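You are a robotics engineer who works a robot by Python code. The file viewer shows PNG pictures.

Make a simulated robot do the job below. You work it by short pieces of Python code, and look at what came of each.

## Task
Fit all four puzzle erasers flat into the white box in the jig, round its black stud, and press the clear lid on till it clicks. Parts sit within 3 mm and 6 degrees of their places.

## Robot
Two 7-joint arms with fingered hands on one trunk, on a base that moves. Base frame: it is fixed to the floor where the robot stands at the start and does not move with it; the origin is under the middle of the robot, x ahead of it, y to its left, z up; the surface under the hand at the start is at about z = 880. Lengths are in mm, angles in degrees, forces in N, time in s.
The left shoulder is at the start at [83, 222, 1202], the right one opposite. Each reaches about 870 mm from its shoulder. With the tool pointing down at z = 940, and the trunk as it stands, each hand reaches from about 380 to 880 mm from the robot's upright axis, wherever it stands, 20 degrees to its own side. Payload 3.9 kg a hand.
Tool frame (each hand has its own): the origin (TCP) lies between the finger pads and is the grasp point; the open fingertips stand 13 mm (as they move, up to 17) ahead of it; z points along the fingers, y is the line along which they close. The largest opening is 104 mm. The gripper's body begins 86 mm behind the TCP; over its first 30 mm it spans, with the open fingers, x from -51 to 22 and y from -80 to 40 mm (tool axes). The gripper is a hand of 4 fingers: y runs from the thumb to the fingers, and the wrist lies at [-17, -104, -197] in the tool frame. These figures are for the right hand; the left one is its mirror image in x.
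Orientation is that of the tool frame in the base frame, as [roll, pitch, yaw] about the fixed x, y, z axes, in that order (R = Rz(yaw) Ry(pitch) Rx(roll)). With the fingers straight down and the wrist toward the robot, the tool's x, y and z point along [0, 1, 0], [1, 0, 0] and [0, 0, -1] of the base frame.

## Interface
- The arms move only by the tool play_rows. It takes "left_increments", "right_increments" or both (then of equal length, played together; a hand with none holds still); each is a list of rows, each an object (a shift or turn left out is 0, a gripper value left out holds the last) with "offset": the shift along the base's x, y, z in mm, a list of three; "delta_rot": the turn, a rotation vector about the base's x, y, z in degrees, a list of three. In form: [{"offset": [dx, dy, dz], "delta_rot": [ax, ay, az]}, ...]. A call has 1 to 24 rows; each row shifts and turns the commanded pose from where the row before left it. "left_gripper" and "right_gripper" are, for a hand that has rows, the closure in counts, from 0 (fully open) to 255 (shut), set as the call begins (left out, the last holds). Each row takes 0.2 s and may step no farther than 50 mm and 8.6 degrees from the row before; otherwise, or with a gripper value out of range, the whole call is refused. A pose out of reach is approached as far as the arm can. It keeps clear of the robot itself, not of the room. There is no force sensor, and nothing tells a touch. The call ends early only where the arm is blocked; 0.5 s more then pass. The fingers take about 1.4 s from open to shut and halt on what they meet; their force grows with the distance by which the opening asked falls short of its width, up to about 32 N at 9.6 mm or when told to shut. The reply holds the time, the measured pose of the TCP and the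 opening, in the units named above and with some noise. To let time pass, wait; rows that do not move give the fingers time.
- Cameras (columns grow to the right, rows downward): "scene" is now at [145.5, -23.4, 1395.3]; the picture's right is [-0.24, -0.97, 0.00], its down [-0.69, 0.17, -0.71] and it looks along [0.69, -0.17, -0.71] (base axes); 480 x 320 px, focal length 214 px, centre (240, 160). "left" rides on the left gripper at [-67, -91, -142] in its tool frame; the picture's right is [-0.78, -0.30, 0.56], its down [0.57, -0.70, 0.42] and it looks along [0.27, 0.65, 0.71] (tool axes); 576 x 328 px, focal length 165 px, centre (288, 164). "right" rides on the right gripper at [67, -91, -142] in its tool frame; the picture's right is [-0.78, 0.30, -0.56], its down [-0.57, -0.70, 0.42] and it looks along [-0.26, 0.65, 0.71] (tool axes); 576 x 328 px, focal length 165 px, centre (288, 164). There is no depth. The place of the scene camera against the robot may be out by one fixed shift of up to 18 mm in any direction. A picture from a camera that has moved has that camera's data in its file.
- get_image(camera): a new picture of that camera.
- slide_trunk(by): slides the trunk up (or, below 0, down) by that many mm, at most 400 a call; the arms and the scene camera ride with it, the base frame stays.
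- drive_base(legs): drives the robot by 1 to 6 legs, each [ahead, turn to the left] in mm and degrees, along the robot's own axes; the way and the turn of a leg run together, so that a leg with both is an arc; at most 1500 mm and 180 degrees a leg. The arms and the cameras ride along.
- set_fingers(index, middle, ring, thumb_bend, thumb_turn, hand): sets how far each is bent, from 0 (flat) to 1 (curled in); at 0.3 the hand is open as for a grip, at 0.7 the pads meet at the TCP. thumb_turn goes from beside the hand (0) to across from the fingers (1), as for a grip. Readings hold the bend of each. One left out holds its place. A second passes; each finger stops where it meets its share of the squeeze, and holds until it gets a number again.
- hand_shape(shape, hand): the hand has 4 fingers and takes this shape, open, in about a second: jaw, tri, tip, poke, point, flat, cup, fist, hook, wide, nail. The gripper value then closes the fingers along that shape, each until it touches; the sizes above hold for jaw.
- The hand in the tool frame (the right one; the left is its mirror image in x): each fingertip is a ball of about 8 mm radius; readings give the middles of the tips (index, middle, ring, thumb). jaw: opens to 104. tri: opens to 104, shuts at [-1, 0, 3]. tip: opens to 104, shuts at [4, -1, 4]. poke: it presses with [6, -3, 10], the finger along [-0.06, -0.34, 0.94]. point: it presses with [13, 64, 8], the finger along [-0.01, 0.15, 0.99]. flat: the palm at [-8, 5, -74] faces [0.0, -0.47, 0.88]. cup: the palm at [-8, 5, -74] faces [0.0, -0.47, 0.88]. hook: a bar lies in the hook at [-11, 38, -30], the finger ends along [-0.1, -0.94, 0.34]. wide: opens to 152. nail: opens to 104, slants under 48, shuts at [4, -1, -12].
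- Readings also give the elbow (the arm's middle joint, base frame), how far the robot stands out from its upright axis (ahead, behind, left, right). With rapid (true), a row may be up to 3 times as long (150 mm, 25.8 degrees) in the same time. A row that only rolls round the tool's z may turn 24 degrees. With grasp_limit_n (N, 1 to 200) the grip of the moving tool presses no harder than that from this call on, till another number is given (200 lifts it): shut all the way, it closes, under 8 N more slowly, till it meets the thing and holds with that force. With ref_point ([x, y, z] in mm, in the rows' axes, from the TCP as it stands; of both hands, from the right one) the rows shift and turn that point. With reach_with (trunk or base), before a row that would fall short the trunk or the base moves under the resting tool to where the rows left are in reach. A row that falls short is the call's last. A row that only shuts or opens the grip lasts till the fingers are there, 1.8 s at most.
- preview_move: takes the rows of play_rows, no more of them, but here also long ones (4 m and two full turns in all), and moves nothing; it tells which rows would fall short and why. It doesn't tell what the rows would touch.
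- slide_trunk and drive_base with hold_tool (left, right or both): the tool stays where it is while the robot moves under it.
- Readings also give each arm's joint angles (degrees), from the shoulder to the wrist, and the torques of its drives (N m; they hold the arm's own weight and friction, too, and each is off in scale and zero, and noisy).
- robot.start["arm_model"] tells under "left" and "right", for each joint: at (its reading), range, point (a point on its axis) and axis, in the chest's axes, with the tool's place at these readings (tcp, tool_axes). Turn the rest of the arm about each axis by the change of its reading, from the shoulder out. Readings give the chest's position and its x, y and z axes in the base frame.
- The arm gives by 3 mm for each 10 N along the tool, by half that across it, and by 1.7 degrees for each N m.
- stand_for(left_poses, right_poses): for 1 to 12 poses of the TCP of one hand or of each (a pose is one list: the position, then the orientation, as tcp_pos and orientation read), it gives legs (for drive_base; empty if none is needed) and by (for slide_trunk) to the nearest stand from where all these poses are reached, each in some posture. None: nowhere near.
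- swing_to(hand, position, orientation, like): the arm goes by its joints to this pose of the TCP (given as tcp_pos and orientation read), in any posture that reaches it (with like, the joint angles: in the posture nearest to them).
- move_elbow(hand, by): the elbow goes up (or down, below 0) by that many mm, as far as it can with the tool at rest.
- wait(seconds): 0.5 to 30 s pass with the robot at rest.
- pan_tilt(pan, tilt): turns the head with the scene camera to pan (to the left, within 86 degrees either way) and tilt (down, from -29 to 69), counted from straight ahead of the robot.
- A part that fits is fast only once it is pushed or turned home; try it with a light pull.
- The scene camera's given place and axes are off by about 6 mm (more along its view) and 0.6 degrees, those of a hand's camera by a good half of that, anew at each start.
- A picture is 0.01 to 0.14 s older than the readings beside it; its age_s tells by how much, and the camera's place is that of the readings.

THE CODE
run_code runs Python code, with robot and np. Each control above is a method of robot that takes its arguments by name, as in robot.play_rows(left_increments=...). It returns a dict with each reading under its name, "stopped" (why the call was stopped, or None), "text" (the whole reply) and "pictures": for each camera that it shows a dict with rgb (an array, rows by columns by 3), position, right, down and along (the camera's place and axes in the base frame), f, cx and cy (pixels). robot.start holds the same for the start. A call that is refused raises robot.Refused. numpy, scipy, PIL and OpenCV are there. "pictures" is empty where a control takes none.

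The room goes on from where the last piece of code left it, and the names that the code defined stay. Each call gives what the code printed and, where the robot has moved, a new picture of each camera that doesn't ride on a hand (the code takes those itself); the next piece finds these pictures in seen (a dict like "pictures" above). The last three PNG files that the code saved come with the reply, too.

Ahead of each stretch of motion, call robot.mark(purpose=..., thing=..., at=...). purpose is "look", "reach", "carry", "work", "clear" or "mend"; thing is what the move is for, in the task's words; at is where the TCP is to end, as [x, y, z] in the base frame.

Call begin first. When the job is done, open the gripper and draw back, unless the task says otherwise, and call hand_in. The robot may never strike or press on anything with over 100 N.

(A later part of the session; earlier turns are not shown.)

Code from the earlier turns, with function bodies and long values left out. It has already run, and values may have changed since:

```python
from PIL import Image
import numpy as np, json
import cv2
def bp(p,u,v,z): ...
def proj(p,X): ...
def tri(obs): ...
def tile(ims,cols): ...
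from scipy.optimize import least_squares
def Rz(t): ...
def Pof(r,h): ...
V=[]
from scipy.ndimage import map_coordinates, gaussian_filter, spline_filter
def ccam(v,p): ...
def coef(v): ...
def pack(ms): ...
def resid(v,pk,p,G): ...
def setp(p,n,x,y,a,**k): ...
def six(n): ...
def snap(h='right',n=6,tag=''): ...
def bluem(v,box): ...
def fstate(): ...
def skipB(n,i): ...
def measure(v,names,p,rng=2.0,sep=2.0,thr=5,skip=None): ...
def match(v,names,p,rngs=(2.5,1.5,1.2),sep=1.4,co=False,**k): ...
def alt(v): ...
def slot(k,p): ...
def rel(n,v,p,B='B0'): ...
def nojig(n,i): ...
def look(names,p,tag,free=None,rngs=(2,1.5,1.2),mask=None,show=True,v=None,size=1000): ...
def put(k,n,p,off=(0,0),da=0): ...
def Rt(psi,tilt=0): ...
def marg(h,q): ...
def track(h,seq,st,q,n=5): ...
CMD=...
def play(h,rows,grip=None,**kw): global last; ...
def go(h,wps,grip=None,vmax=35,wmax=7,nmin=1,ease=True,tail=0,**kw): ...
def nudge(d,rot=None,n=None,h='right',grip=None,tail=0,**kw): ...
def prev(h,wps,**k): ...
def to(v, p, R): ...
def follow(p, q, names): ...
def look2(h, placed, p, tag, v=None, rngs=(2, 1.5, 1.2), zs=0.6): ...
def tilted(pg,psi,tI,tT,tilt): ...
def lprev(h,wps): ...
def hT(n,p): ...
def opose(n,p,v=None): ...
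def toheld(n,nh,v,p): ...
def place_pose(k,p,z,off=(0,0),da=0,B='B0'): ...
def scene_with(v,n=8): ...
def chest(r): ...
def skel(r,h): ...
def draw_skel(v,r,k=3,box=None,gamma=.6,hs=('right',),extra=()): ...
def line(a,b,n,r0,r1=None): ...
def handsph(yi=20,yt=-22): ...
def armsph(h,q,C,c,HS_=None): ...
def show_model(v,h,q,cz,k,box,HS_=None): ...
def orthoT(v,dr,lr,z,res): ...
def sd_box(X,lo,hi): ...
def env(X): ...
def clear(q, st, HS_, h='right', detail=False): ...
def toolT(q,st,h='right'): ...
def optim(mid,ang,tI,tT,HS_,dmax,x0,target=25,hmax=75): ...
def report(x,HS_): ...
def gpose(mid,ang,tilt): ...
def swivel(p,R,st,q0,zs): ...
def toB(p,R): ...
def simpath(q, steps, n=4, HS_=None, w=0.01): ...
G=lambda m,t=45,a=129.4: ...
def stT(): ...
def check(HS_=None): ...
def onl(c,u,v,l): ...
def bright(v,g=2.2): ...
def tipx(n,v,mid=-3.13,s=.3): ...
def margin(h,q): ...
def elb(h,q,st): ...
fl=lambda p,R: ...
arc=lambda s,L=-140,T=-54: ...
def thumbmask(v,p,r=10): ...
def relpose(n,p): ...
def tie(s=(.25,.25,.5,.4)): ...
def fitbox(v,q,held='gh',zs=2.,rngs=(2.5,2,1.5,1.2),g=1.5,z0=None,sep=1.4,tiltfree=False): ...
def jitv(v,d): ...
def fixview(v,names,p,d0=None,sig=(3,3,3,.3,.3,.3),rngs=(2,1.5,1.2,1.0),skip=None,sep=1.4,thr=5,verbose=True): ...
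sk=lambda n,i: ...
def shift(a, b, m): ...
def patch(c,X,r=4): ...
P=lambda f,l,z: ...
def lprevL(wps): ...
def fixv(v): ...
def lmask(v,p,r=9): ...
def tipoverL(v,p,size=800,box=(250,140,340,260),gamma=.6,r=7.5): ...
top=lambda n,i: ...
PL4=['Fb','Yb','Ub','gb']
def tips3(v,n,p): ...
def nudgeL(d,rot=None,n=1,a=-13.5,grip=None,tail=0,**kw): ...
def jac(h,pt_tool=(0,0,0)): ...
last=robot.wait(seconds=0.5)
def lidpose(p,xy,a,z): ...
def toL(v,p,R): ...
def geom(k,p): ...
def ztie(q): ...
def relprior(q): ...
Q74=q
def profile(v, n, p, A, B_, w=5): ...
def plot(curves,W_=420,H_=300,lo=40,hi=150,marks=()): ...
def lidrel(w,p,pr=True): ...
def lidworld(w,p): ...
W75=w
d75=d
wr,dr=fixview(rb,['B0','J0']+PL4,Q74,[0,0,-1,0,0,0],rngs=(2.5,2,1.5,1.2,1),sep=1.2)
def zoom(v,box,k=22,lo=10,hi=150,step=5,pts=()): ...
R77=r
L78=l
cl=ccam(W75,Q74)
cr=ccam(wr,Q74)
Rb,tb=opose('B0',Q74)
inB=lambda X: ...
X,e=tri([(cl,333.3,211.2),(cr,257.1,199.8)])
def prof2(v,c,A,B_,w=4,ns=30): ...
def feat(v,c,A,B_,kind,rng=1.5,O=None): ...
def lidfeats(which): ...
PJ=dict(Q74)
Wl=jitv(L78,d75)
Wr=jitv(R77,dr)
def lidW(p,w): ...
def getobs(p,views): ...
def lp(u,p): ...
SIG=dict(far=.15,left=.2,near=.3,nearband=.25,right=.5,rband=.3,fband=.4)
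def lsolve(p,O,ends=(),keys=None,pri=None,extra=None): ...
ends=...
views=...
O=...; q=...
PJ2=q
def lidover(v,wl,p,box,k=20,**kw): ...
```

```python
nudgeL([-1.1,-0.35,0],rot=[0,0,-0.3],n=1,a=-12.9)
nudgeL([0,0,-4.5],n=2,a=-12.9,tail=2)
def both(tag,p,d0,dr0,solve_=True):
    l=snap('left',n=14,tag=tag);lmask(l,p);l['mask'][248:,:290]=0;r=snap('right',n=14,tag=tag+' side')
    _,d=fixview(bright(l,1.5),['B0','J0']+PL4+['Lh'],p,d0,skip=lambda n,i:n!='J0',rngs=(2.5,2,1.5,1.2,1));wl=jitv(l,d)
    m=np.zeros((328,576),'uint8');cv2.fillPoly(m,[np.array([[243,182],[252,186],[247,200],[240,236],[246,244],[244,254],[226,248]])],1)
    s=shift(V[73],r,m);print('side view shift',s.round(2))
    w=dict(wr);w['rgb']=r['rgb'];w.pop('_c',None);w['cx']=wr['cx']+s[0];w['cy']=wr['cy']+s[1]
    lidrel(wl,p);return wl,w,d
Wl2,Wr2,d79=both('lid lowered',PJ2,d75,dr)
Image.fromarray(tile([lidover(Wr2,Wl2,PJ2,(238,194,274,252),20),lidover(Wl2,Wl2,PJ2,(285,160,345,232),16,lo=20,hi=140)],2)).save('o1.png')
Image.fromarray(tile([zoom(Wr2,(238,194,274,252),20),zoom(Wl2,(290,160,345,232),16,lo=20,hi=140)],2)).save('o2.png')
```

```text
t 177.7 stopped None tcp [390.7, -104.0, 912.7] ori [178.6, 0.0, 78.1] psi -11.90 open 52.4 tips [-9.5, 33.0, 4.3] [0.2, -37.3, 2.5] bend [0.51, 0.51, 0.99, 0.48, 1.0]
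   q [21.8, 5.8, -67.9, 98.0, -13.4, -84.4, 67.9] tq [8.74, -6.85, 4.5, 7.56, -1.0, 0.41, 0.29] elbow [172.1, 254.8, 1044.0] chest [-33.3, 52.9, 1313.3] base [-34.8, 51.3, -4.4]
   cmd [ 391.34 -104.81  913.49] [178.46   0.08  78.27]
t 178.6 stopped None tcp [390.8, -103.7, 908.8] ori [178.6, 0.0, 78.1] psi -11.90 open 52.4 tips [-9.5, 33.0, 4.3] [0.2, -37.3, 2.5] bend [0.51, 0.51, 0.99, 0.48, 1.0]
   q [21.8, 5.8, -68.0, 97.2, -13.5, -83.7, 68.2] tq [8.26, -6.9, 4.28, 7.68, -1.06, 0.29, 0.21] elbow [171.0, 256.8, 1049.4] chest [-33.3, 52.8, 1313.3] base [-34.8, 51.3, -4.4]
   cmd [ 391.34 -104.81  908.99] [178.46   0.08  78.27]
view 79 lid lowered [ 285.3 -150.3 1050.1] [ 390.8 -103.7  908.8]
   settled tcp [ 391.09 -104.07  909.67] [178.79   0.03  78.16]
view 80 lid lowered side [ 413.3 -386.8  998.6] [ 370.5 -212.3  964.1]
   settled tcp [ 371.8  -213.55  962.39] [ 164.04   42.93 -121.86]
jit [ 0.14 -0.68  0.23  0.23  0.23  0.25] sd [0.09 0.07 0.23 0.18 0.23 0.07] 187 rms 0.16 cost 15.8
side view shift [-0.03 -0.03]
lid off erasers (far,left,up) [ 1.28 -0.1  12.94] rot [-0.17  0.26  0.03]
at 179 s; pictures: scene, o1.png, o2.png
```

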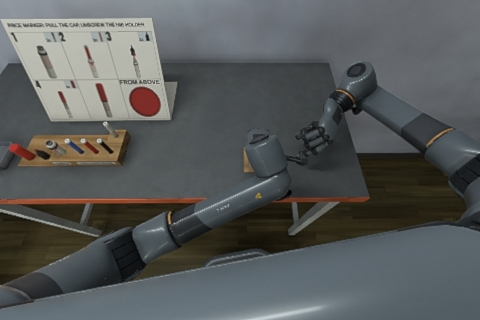

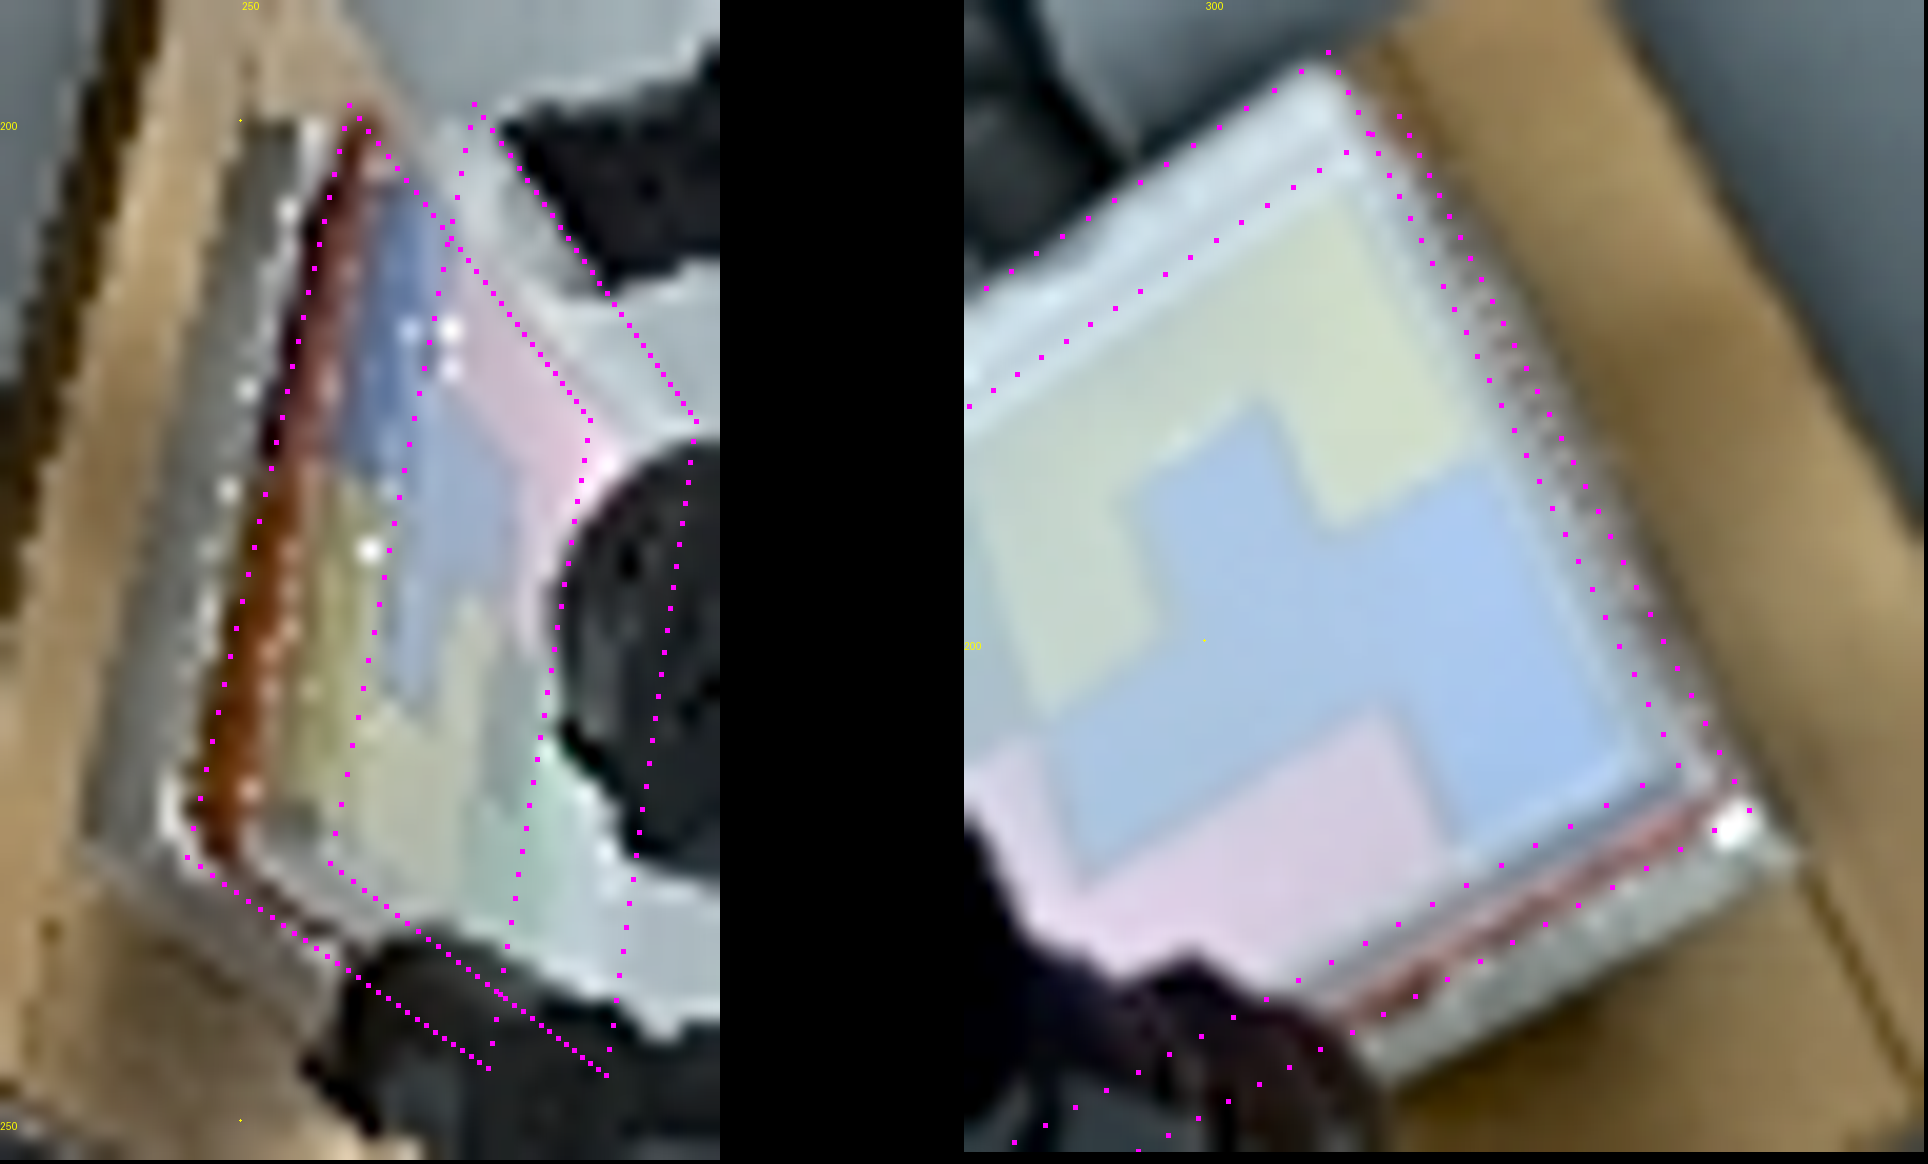

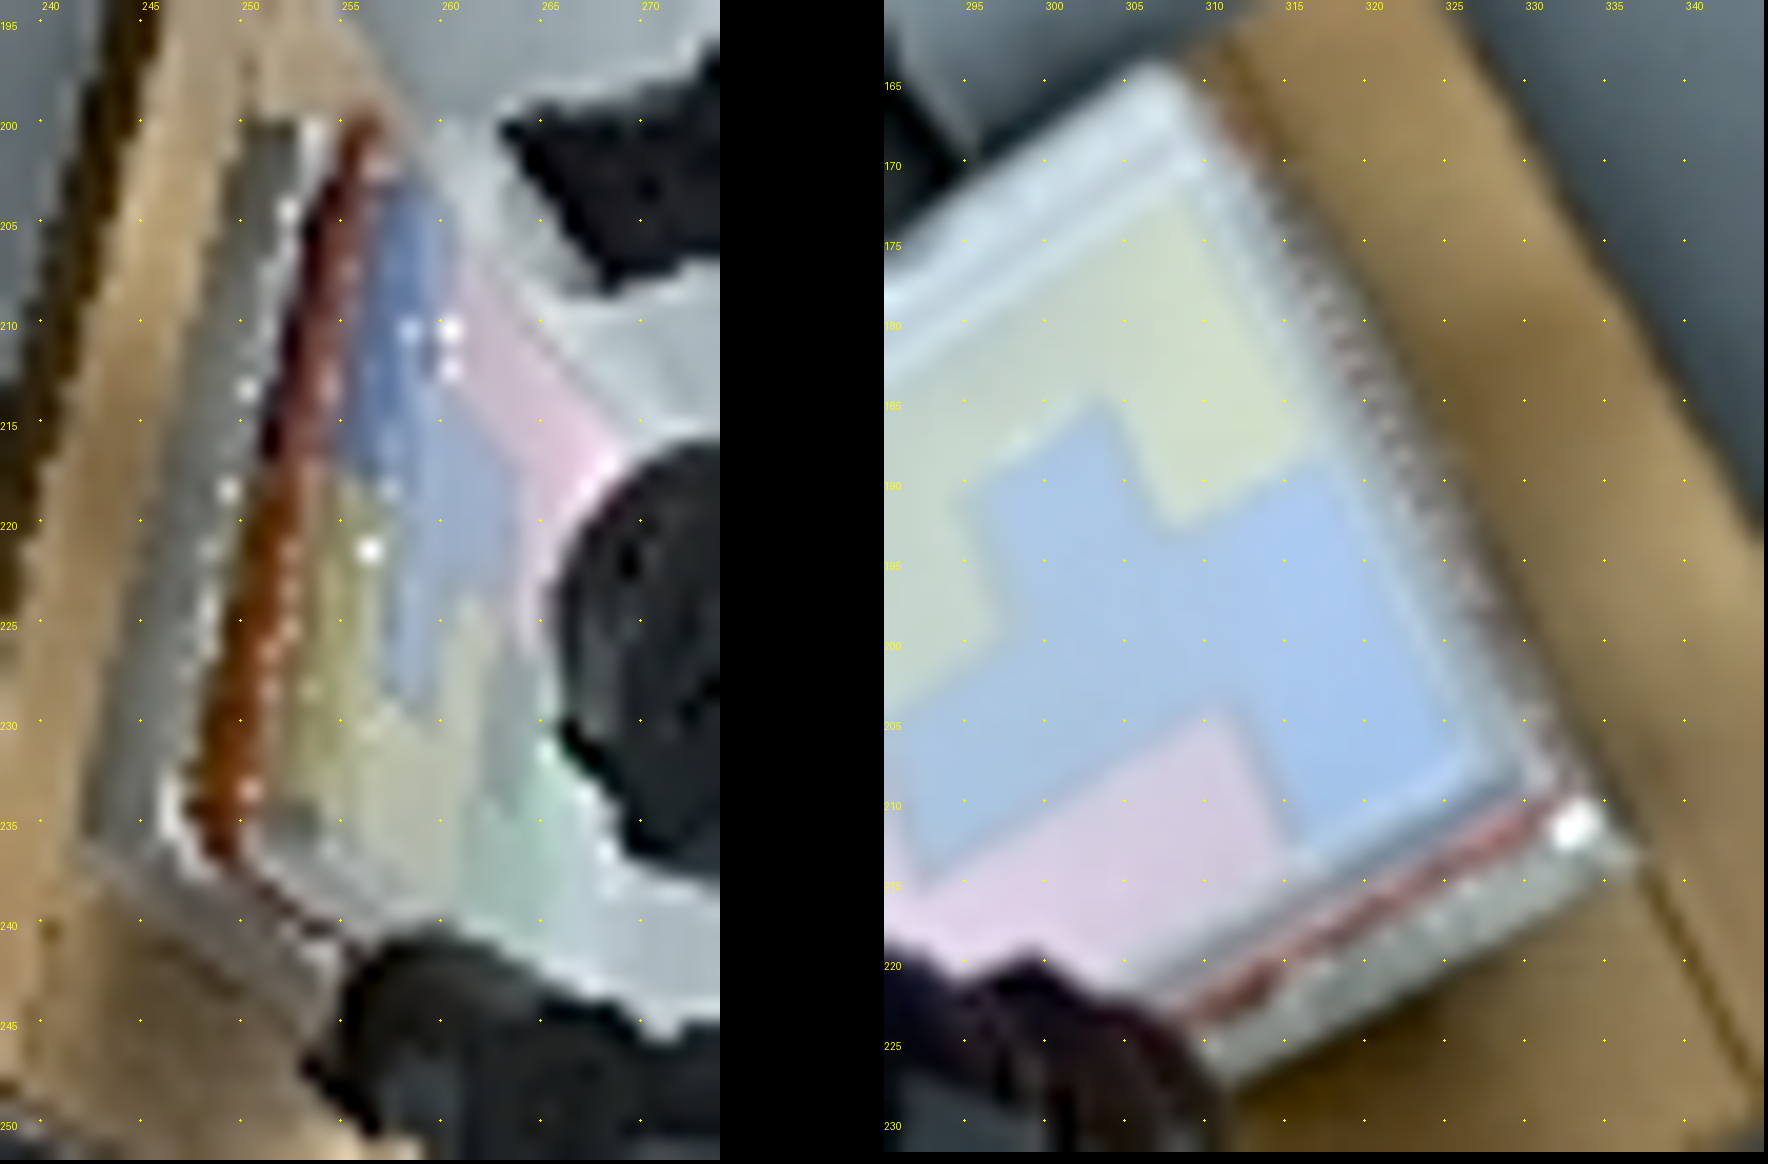

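```python
pit=Q74['pitch'];g2=lambda r,c:np.array([(2-r)*pit,(2.5-c)*pit])  # grid lines
seams=[((1,3.2),(1,3.8)),((1.2,3),(1.8,3)),((1.2,4),(1.8,4)),((2,2.2),(2,2.8)),((2,4.15),(2,4.6)),((3,2.2),(3,3.8)),((3.2,4),(3.6,4)),((2.2,2),(2.8,2)),((0.2,2),(0.8,2))]
Rb,tb=opose('B0',Q74);ZT=17.3
def seam(v,c,A,B_,rng=1.5):
    ts,pr,m,N=prof2(v,c,A,B_,rng+2);ch=pr-pr.mean(1,keepdims=True);dirn=ch[-1]-ch[0];y=(ch-ch[0])@dirn/(dirn@dirn)
    t=ts[-1]-np.trapezoid(y,ts) if hasattr(np,'trapezoid') else ts[-1]-np.trapz(y,ts)
    return m+N*t,N,t
c74=ccam(V[74],Q74);SE=[]
for a,b in seams:
    A=tb+Rb@[*g2(*a),ZT];B_=tb+Rb@[*g2(*b),ZT];pt,N,t=seam(V[74],c74,A,B_);X=bp(c74,*pt,tb[2]+ZT);dX=X-(A+B_)/2;SE.append((A+dX,B_+dX))
def fixview2(v,p,d0):
    vb=bright(v,1.5);coef(vb);coef(v);d=np.array(d0,float);sig=np.array([3,3,3,.25,.25,.25])
    for it in range(3):
        w=jitv(vb,d);pk=pack(measure(w,['B0','J0']+PL4+['Lh'],p,1.2,1.4,5,lambda n,i:n!='J0'));c=ccam(w,p);sm=[seam(v,c,A,B_) for A,B_ in SE]
        def f(x):
            w=jitv(vb,x-1);c=ccam(w,p);r_=resid(w,pk,p,{})/.5
            return np.concatenate([r_,[(proj(c,[A,B_]).mean(0)-pt)@N/.12 for (A,B_),(pt,N,t) in zip(SE,sm)],(x-1)/sig])
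        s=least_squares(f,d+1,diff_step=1e-4,loss='soft_l1');d=s.x-1
    print('jit',d.round(2),'seams',np.round([x[2] for x in sm],2));return jitv(v,d),d
L78['mask']=V[75]['mask']
Wl,d75=fixview2(L78,PJ2,d75);lidrel(Wl,PJ2)
Wl2,d79=fixview2(V[79],PJ2,d79);lidrel(Wl2,PJ2)
ends=[(Wr,Wl,(-1,-1,1.5),np.array([258.1,199.85-0.35]),np.array([0,1.]),.25),(Wr,Wl,(1,-1,0),np.array([251,237.6-0.2]),np.array([0,1.]),.6),
      (Wr2,Wl2,(-1,-1,1.5),np.array([256.1,199.4-0.35]),np.array([0,1.]),.25),(Wr2,Wl2,(1,-1,0),np.array([248.5,237.1-0.2]),np.array([0,1.]),.6)]
views=[(V[74],V[74],['far','near','right','rband']),(V[72],V[72],['far','near','rband']),(Wl,Wl,['far','near','right','rband']),(Wr,Wl,['rband','fband']),(Wl2,Wl2,['far','near','rband']),(Wr2,Wl2,['rband','fband'])]
q=dict(PJ2)
for it in range(2):
    O=getobs(q,views);q=lsolve(q,O,ends)
lidrel(Wl,q);lidrel(Wl2,q);PJ3=q
def boxover(v,p,box,k,**kw):
    c=ccam(v,p);Rb,tb=opose('B0',p);P_=[];cs=[(1,1),(1,-1),(-1,-1),(-1,1),(1,1)]
    for z in (3.1,10):
        for a,b in zip(cs[:-1],cs[1:]):
            for s in np.linspace(0,1,30):P_.append(tb+Rb@np.array([*((np.array(a)*(1-s)+np.array(b)*s)*[28.39,34.65]),z]))
    return zoom(v,box,k,pts=proj(c,P_),step=50,**kw)
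Image.fromarray(tile([boxover(Wr2,q,(238,194,274,252),20),boxover(Wl2,q,(285,160,345,232),16,lo=20,hi=140)],2)).save('o1.png')
```

```text
jit [ 0.85 -1.99  0.47 -0.05  0.09  0.03] seams [ 0.22 -0.24 -0.13 -0.04 -0.05  0.26  0.02  0.46 -0.03]
lid off erasers (far,left,up) [ 1.43  0.32 17.09] rot [-0.28  0.15  0.34]
jit [ 0.11 -0.61  0.4   0.06  0.24  0.22] seams [ 0.2  -0.28 -0.08 -0.17 -0.18  0.2  -0.04  0.23 -0.01]
lid off erasers (far,left,up) [ 1.25 -0.08 13.11] rot [-0.34  0.22 -0.  ]
Lh.x=0.66(0.27) Lh.y=1.15(0.23) Lh.z=-15.80(0.40) Lh.a=-1.11(0.46) Lh.rx=-0.21(0.48) Lh.ry=-0.04(0.38) la=29.21(0.15) lb=35.48(0.18) lh=10.96(0.42) lt=1.10(0.35)
[ 0.9  0.5  0.   0.3 -1.8 -2.   0.4  0.3  0.3 -0.3 -0.2  0.1  0.   1.2 -0.1  0.2  0.   0.3  2.2 -2.6  0.  -0.8 -0.2  0.8 -0.3 -1.1  0.  -0.6 -0.5 -0.1  0.5 -0.5 -0.2 -0.1 -0.2 -0.   0.7  0.1]
Lh.x=0.59(0.27) Lh.y=1.09(0.23) Lh.z=-15.73(0.40) Lh.a=-0.91(0.45) Lh.rx=-0.06(0.48) Lh.ry=-0.01(0.38) la=29.27(0.15) lb=35.54(0.18) lh=10.91(0.41) lt=1.23(0.34)
[ 1.2  0.3  0.2  0.2 -2.   1.9  0.4 -0.   0.2 -0.4 -0.   0.2 -0.1  0.8 -0.2  0.1  0.2  0.2  2.1 -2.8  0.1 -1.2 -0.2  0.7 -0.4 -0.8 -0.2 -0.4 -0.6 -0.2  0.1 -0.6 -0.3 -0.1 -0.5  0.1  0.5  0.2]
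lid off erasers (far,left,up) [ 1.33  0.23 17.07] rot [-0.12  0.24  0.7 ]
lid off erasers (far,left,up) [ 1.15 -0.18 13.09] rot [-0.18  0.32  0.35]
at 179 s; pictures: o1.png
```

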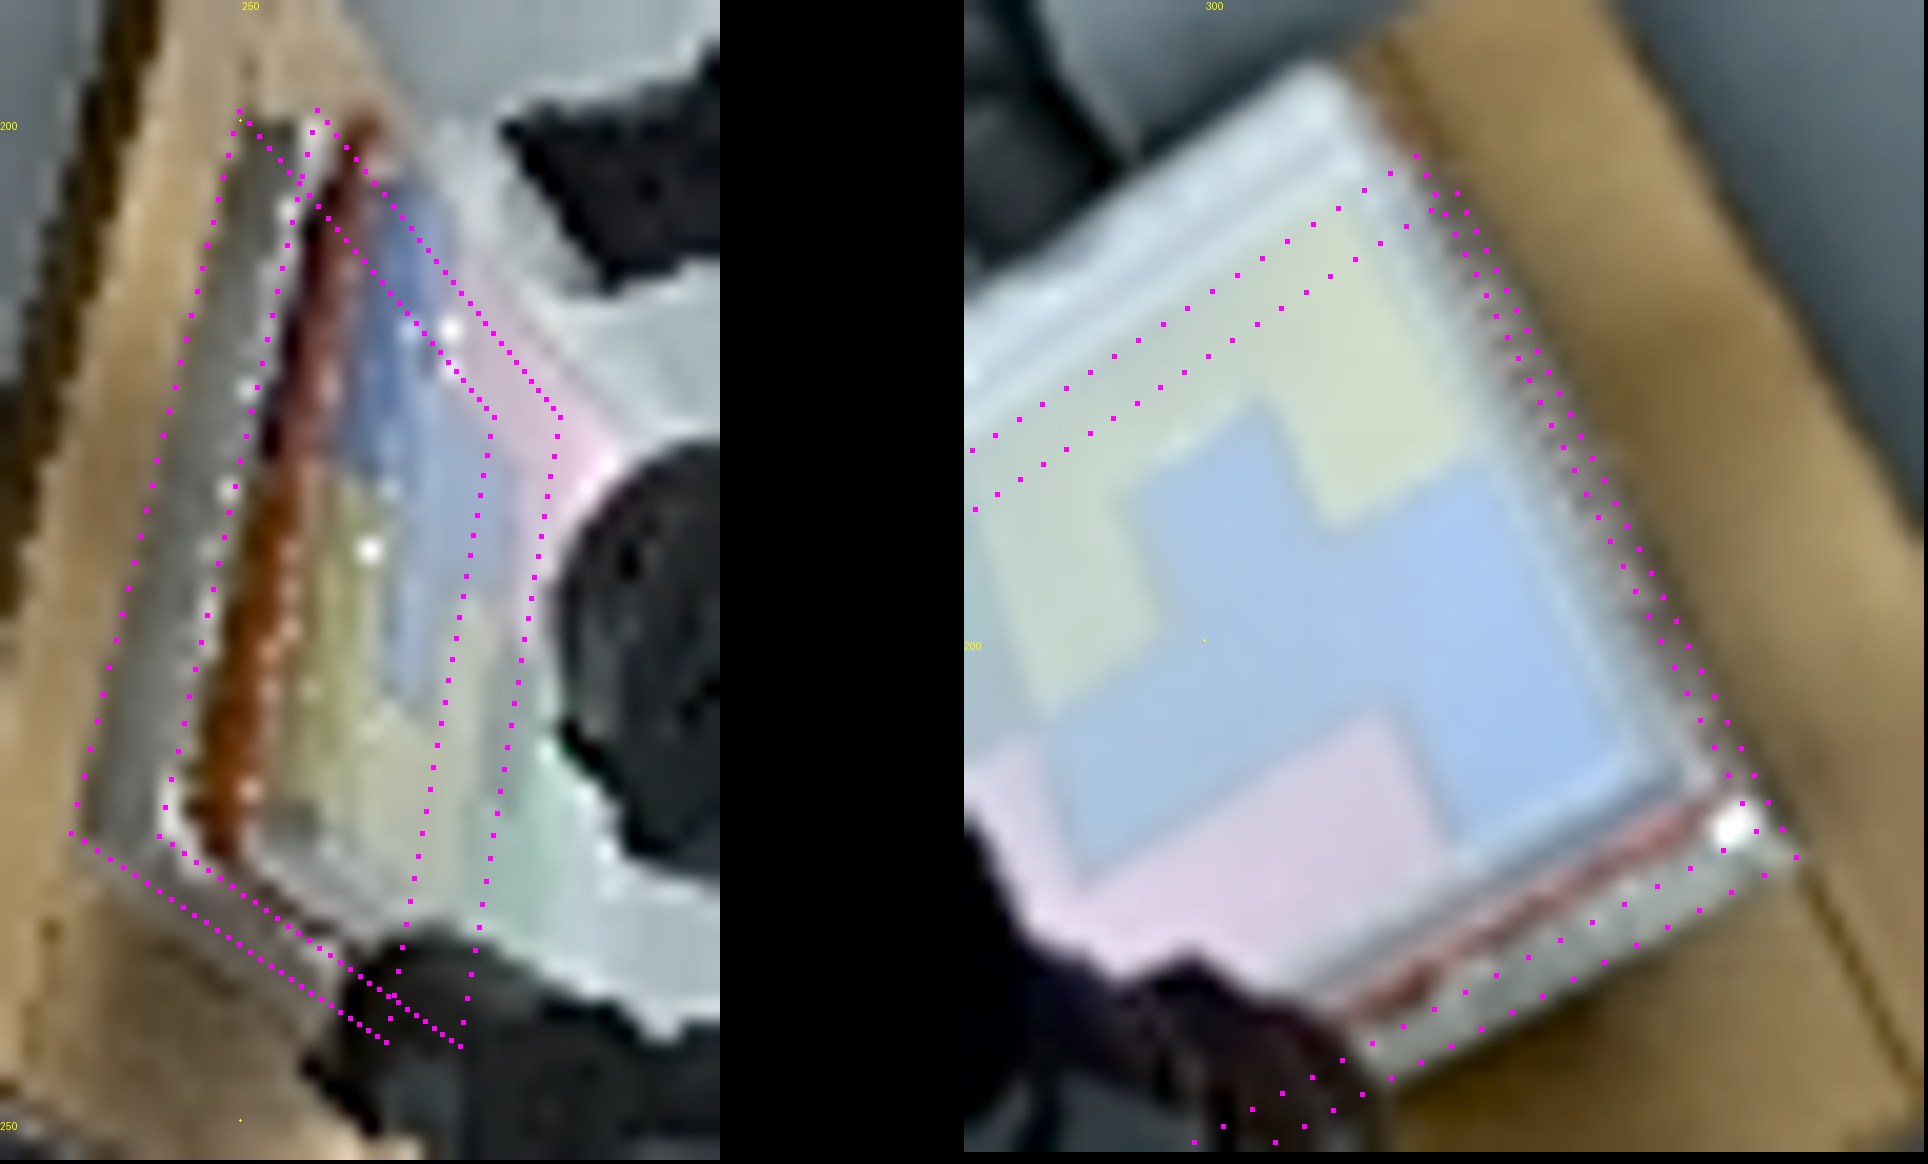

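```python
nudgeL([-0.85,0.15,-0.8],rot=[0.1,-0.2,-0.1],n=1,a=-12.9)
nudgeL([0,0,-2.9],n=2,a=-12.9,tail=2)
Wl3,Wr3,d81=both('lid set',PJ3,d79,dr)
Wl3,d81=fixview2(V[-2],PJ3,d81);lidrel(Wl3,PJ3)
Image.fromarray(tile([lidover(Wr3,Wl3,PJ3,(238,194,274,252),20),lidover(Wl3,Wl3,PJ3,(285,160,345,232),16,lo=20,hi=140)],2)).save('o1.png')
Image.fromarray(tile([zoom(Wr3,(238,194,274,252),20),zoom(Wl3,(290,160,345,232),16,lo=20,hi=140)],2)).save('o2.png')
```

```text
t 179.1 stopped None tcp [389.9, -104.7, 909.8] ori [178.6, 0.0, 78.1] psi -11.90 open 52.4 tips [-9.5, 33.0, 4.3] [0.2, -37.3, 2.5] bend [0.51, 0.51, 0.99, 0.49, 1.0]
   q [21.7, 5.8, -68.1, 97.3, -13.6, -83.7, 68.2] tq [7.69, -6.4, 4.13, 7.88, -1.11, 0.26, 0.31] elbow [171.2, 256.7, 1048.1] chest [-33.3, 52.8, 1313.3] base [-34.8, 51.3, -4.4]
   cmd [ 390.55 -104.47  908.19] [178.26  -0.01  78.17]
t 180.0 stopped None tcp [390.0, -103.7, 907.2] ori [178.6, 0.0, 78.1] psi -11.90 open 52.4 tips [-9.5, 33.0, 4.3] [0.2, -37.3, 2.5] bend [0.51, 0.51, 0.99, 0.49, 1.0]
   q [21.5, 5.9, -68.2, 97.1, -13.7, -83.3, 68.4] tq [7.66, -6.54, 3.76, 7.13, -0.67, 0.26, 0.27] elbow [171.2, 256.7, 1048.1] chest [-33.4, 52.8, 1313.4] base [-34.8, 51.3, -4.4]
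   cmd [ 390.55 -104.47  905.29] [178.26  -0.01  78.17]
view 81 lid set [ 284.1 -149.8 1047.6] [ 390.  -103.7  907.2]
   settled tcp [ 390.02 -103.1   907.42] [178.74  -0.11  78.23]
view 82 lid set side [ 413.2 -386.8  998.6] [ 370.5 -212.3  964.1]
   settled tcp [ 371.71 -213.55  962.38] [ 164.04   42.93 -121.86]
jit [ 0.22 -0.99  0.01  0.12  0.34  0.15] sd [0.09 0.07 0.23 0.18 0.22 0.07] 187 rms 0.18 cost 17.1
side view shift [-0.04  0.06]
lid off erasers (far,left,up) [ 0.07  0.22 10.45] rot [0.   0.38 0.36]
jit [ 0.15 -0.97  0.34  0.01  0.26  0.15] seams [ 0.07 -0.32 -0.13 -0.   -0.08  0.42  0.08  0.29 -0.25]
lid off erasers (far,left,up) [ 0.02  0.2  10.78] rot [-0.08  0.28  0.36]
at 180 s; pictures: scene, o1.png, o2.png
```

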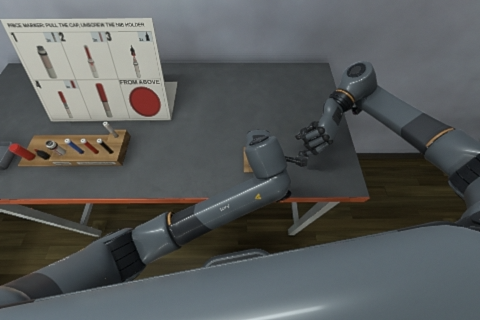

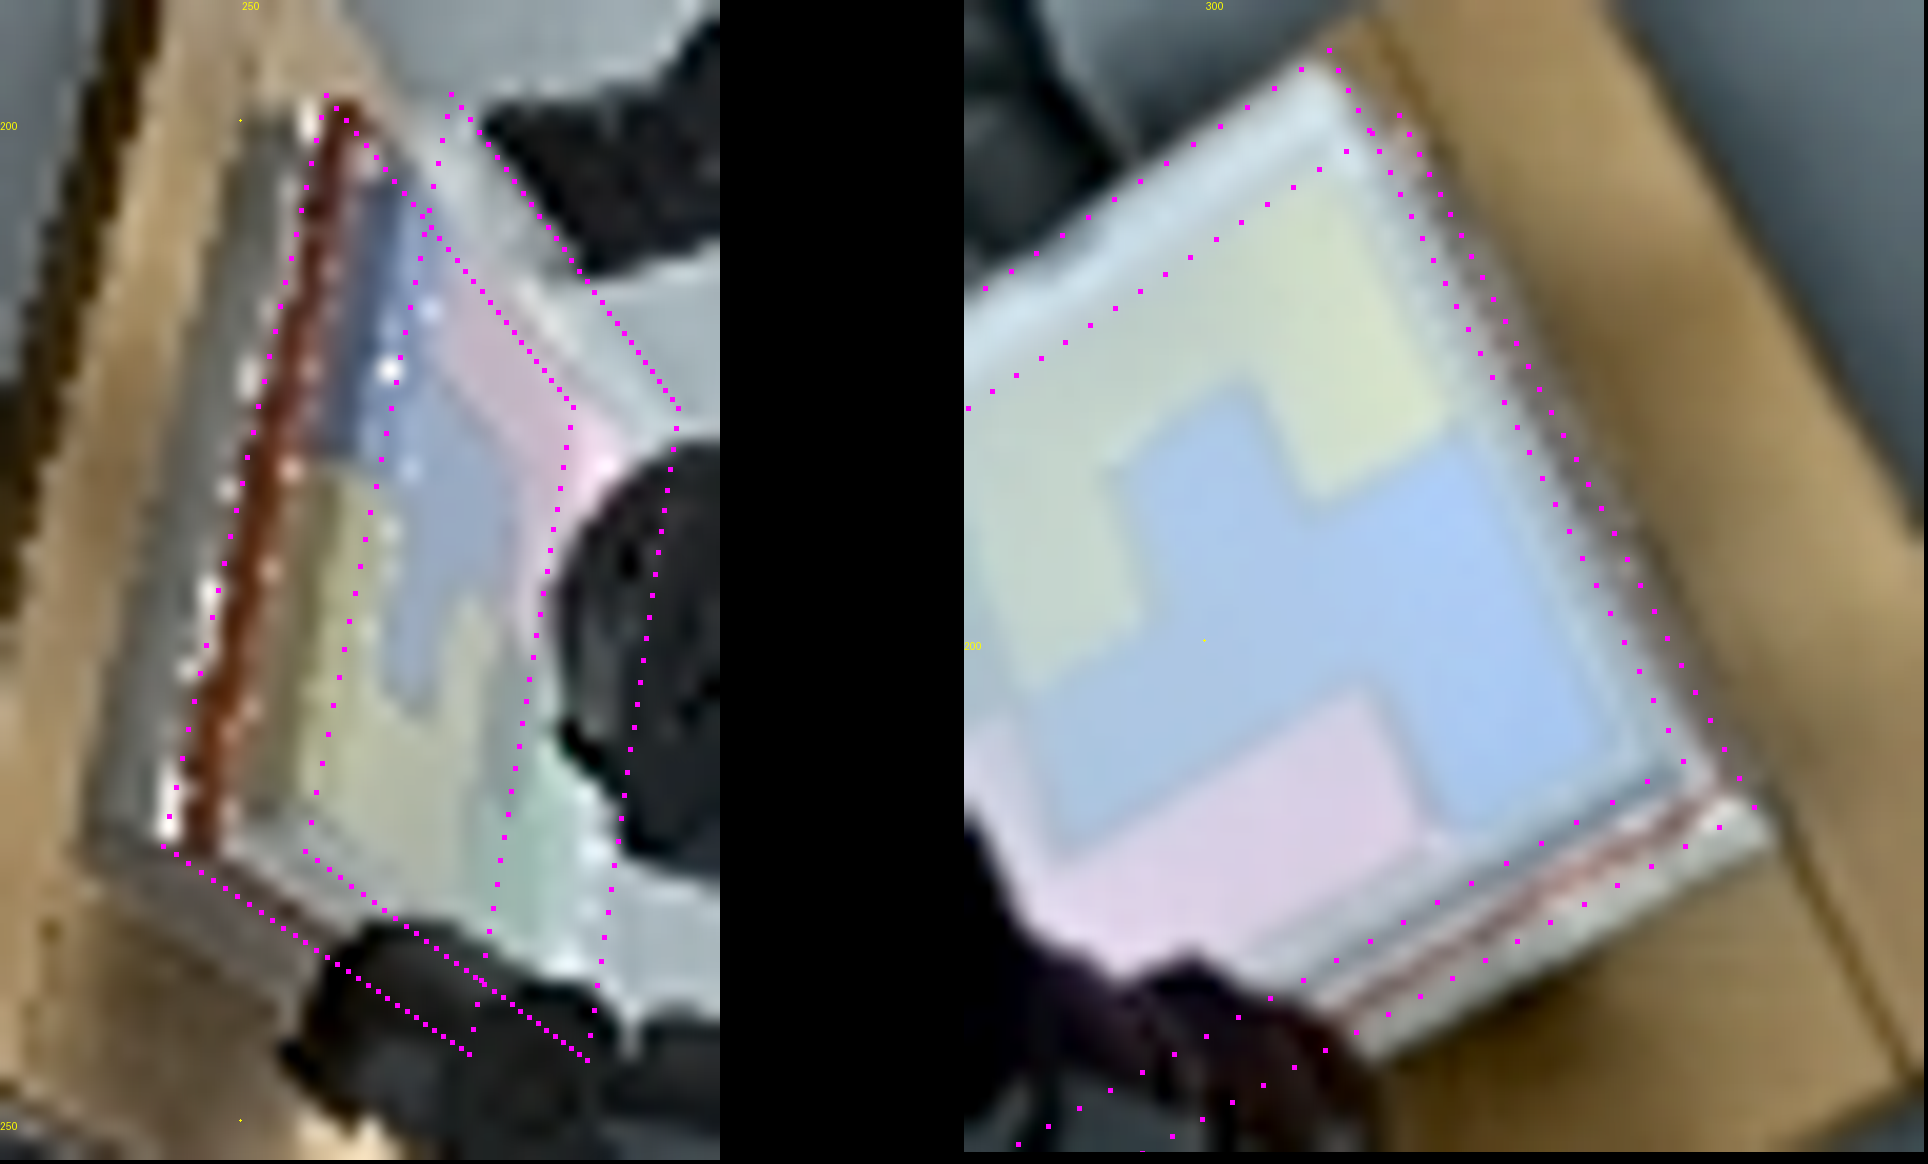

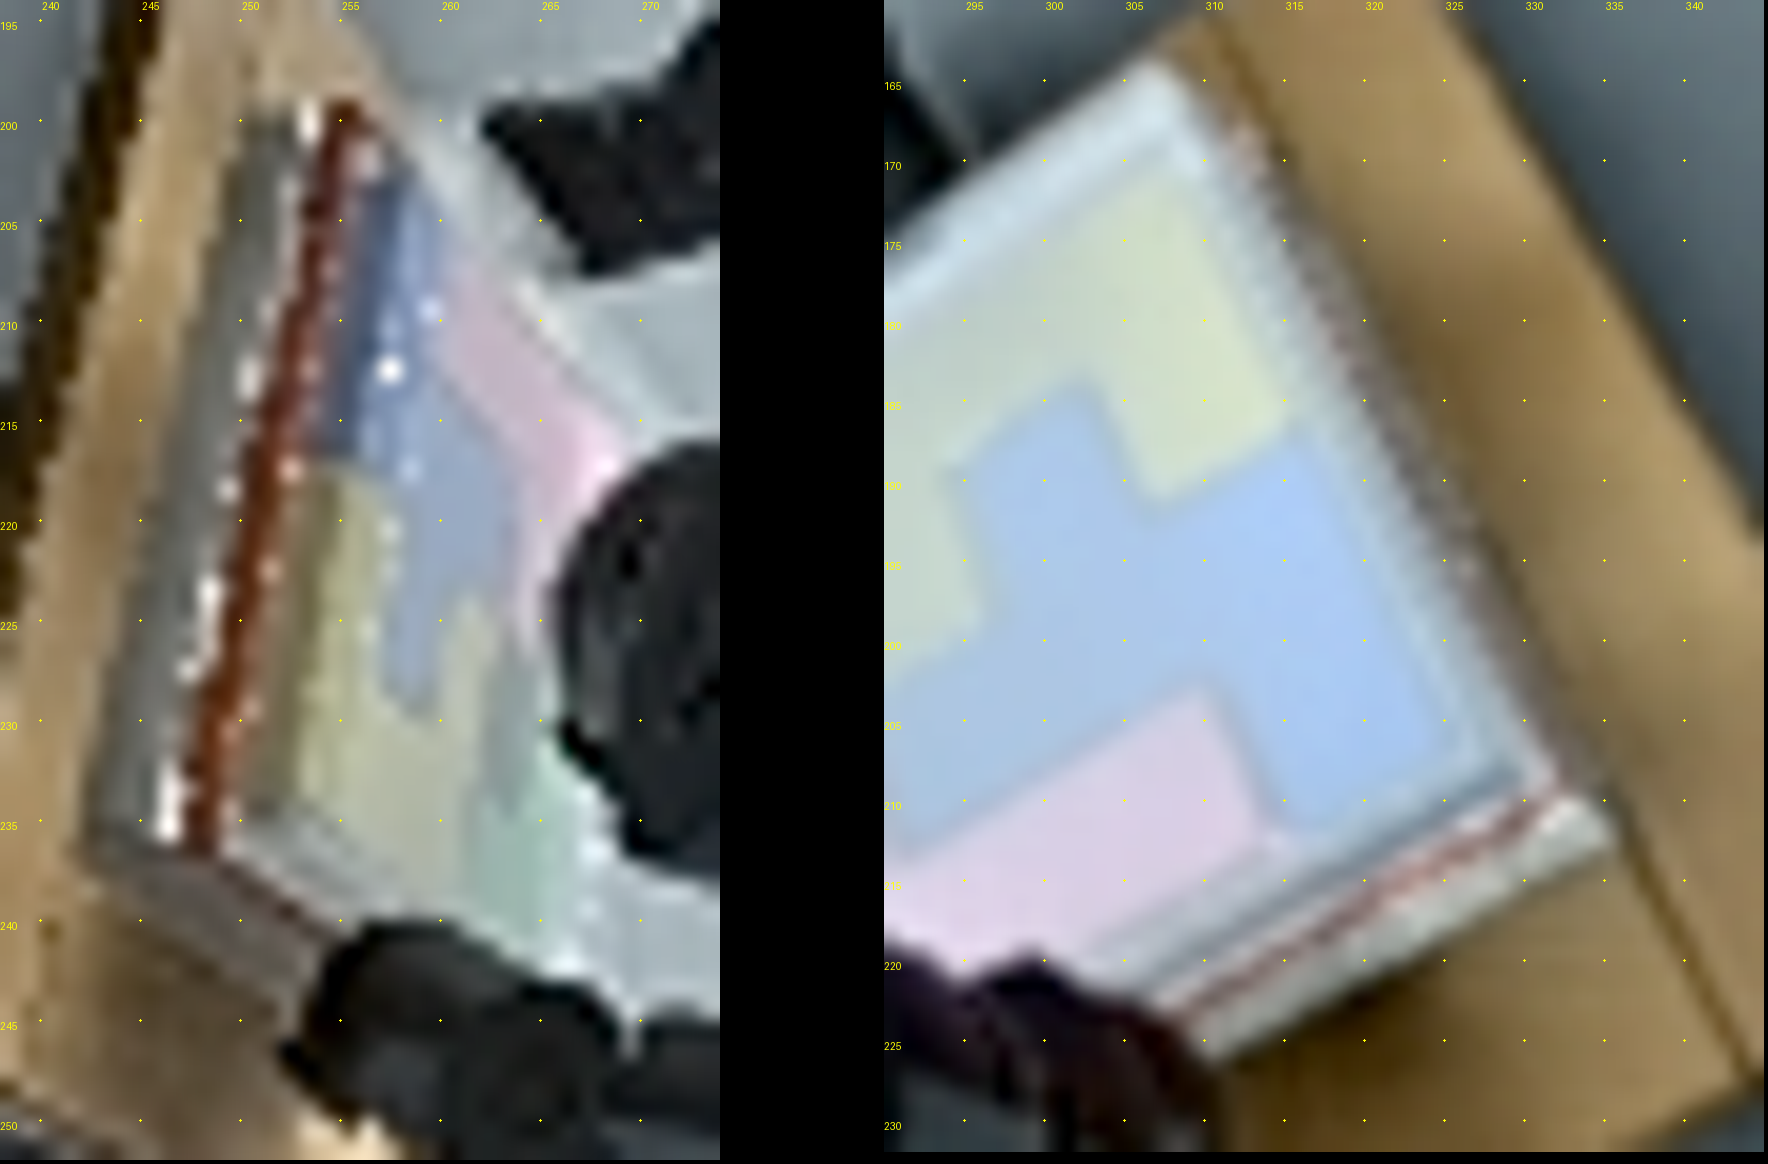

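```python
robot.mark(purpose='work',thing='clear lid',at=[390.8,-104.5,902])
T0=np.array([8.1,-6.6,4.25,7.85,-1.06,0.33,0.24])
def force():
    dT=np.array(last['left_joint torques'])-T0;sg=np.array([.7,.7,.5,.4,.15,.15,.1]);J=jac('left',(0,0,5))
    F=np.linalg.lstsq(-J/sg[:,None],dT/sg,rcond=None)[0];print('force on hand ~',F.round(1),'lag',(Pof(last,'left')-CMD['left'][0]).round(1));return F
force()
nudgeL([0.3,-0.1,-6.0],n=3,a=-12.9,tail=2);force();print(last['left_fingertips'])
l=snap('left',n=14,tag='press1');r=snap('right',n=14,tag='press1 side')
Image.fromarray(tile([zoom(r,(238,194,274,252),20),zoom(l,(290,160,345,232),16,lo=20,hi=140)],2)).save('o2.png')
```

```text
force on hand ~ [0.3 0.4 2. ] lag [-0.5  0.8  1.9]
t 181.2 stopped None tcp [390.5, -102.8, 903.7] ori [178.5, 0.2, 78.1] psi -11.89 open 52.4 tips [-9.5, 33.0, 4.3] [0.2, -37.3, 2.5] bend [0.51, 0.51, 0.99, 0.48, 1.0]
   q [21.4, 5.9, -68.3, 96.5, -13.9, -82.6, 68.6] tq [5.83, -4.3, 3.39, 5.55, -0.05, -0.03, 0.14] elbow [170.0, 256.8, 1043.6] chest [-34.1, 54.0, 1312.6] base [-34.8, 51.3, -4.4]
   cmd [ 390.82 -104.64  899.29] [178.26  -0.01  78.17]
force on hand ~ [ 0.2 -0.2  6.5] lag [-0.3  1.8  4.4]
[[-9.5, 33.0, 4.3], [11.0, 33.6, 3.2], [29.8, -5.2, -59.9], [0.2, -37.3, 2.5]]
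view 83 press1 [ 283.  -148.9 1043.7] [ 390.5 -102.8  903.7]
   settled tcp [ 389.06 -103.11  903.33] [178.65   0.18  78.14]
view 84 press1 side [ 412.6 -386.5  998.9] [ 369.9 -212.   964.3]
   settled tcp [ 371.13 -213.25  962.64] [ 164.09   42.94 -121.83]
at 181 s; pictures: scene, o2.png
```

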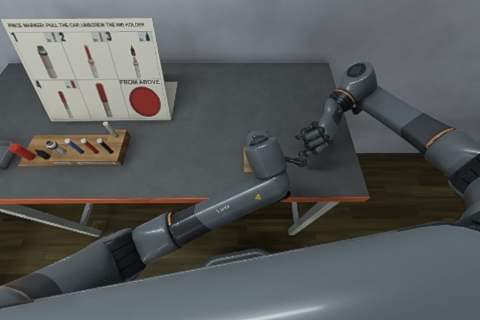

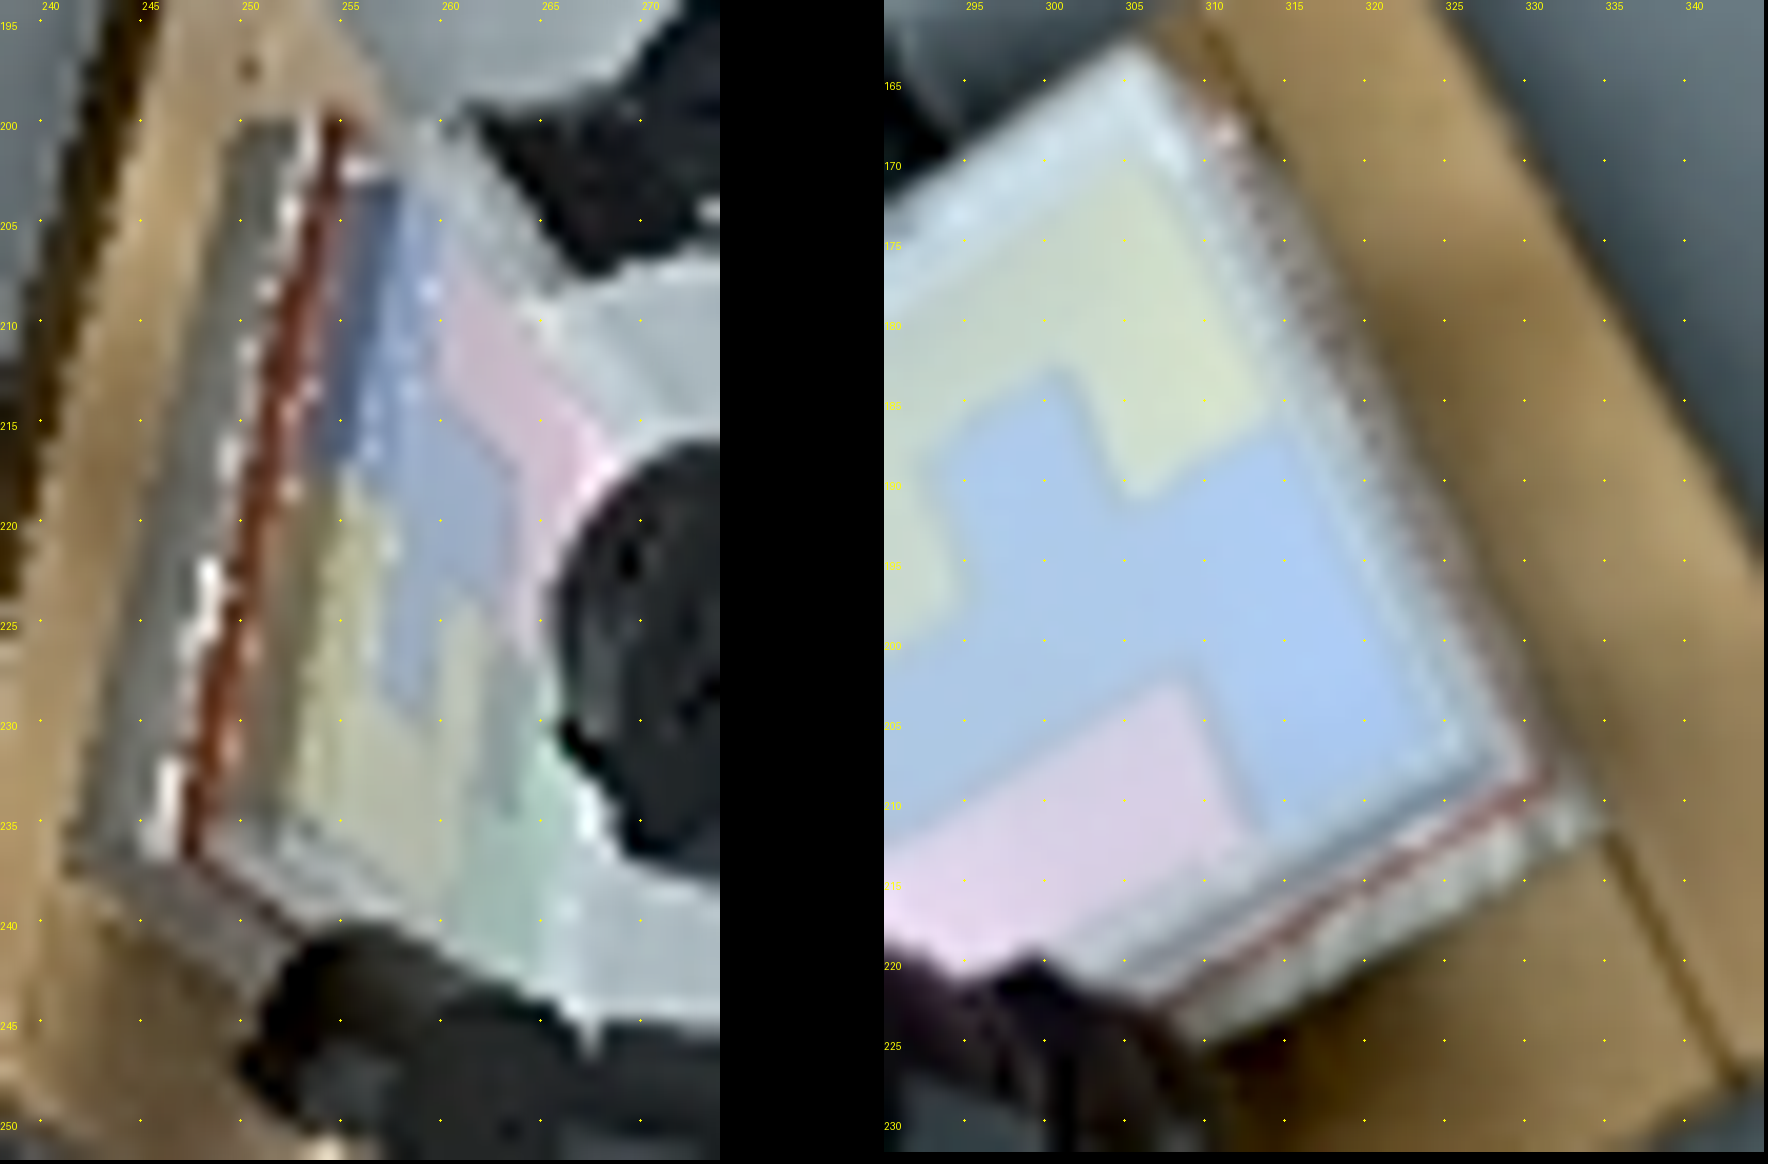

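```python
robot.mark(purpose='reach',thing='clear lid',at=[394,-105,921])
nudgeL([0,0,3.3],n=1,a=-12.9)
play('left',[dict(offset=[0,0,float(z)]) for z in (0,0,3,8,8)],grip=98)
play('left',[dict(offset=[float(x) for x in Rz(-12.9)@np.array([0.7,0,0])])]*5,grip=250)
force();print(last['left_fingertips'])
l=snap('left',n=14,tag='over lid');r=snap('right',n=14,tag='over lid side')
Image.fromarray(tile([zoom(r,(238,190,284,256),16),zoom(l,(270,160,360,250),12,lo=20,hi=140)],2)).save('o2.png')
```

```text
t 181.7 stopped None tcp [390.9, -103.7, 904.1] ori [178.7, 0.0, 78.1] psi -11.90 open 52.5 tips [-9.7, 31.8, 4.4] [0.2, -37.3, 2.5] bend [0.51, 0.51, 1.0, 0.48, 1.0]
   q [21.5, 5.8, -68.2, 96.6, -13.9, -83.0, 68.5] tq [6.67, -6.16, 3.75, 6.62, -0.54, 0.1, 0.2] elbow [170.0, 256.6, 1047.6] chest [-33.9, 54.8, 1311.8] base [-34.8, 51.3, -4.4]
   cmd [ 390.82 -104.64  902.59] [178.26  -0.01  78.17]
t 184.0 stopped None tcp [390.8, -103.9, 922.9] ori [178.7, 0.1, 78.1] psi -11.90 open 64.4 tips [-9.4, 39.1, 4.6] [0.8, -41.5, 2.4] bend [0.46, 0.45, 0.95, 0.45, 1.0]
   q [21.9, 5.3, -67.2, 98.9, -13.4, -85.5, 66.9] tq [8.09, -6.27, 4.49, 8.25, -0.97, 0.21, 0.23] elbow [173.0, 252.2, 1046.5] chest [-33.7, 54.6, 1311.8] base [-34.8, 51.3, -4.4]
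   cmd [ 390.82 -104.64  921.59] [178.26  -0.01  78.17]
t 187.3 stopped None tcp [395.0, -105.5, 920.9] ori [178.7, 0.0, 78.1] psi -11.90 open 2.9 tips [-8.0, 9.1, 4.2] [0.8, -9.3, 3.5] bend [0.69, 0.7, 0.95, 0.69, 1.0]
   q [22.2, 5.1, -66.9, 98.3, -13.1, -85.2, 66.8] tq [8.41, -7.42, 4.77, 7.52, -1.0, 0.36, 0.24] elbow [174.3, 252.2, 1045.6] chest [-33.7, 54.6, 1311.8] base [-34.8, 51.3, -4.4]
   cmd [ 394.23 -105.42  921.59] [178.26  -0.01  78.17]
force on hand ~ [-0.6  0.4  0.5] lag [ 0.8 -0.1 -0.7]
[[-8.0, 9.1, 4.2], [10.7, 8.6, 2.2], [30.1, -7.4, -53.1], [0.8, -9.3, 3.5]]
view 85 over lid [ 288.  -151.3 1062.3] [ 395.  -105.5  920.9]
   settled tcp [ 393.74 -104.85  921.91] [178.83  -0.06  78.15]
view 86 over lid side [ 413.3 -386.8  998.7] [ 370.5 -212.2  964.1]
   settled tcp [ 371.81 -213.55  962.48] [ 164.04   42.93 -121.86]
at 187 s; pictures: scene
```

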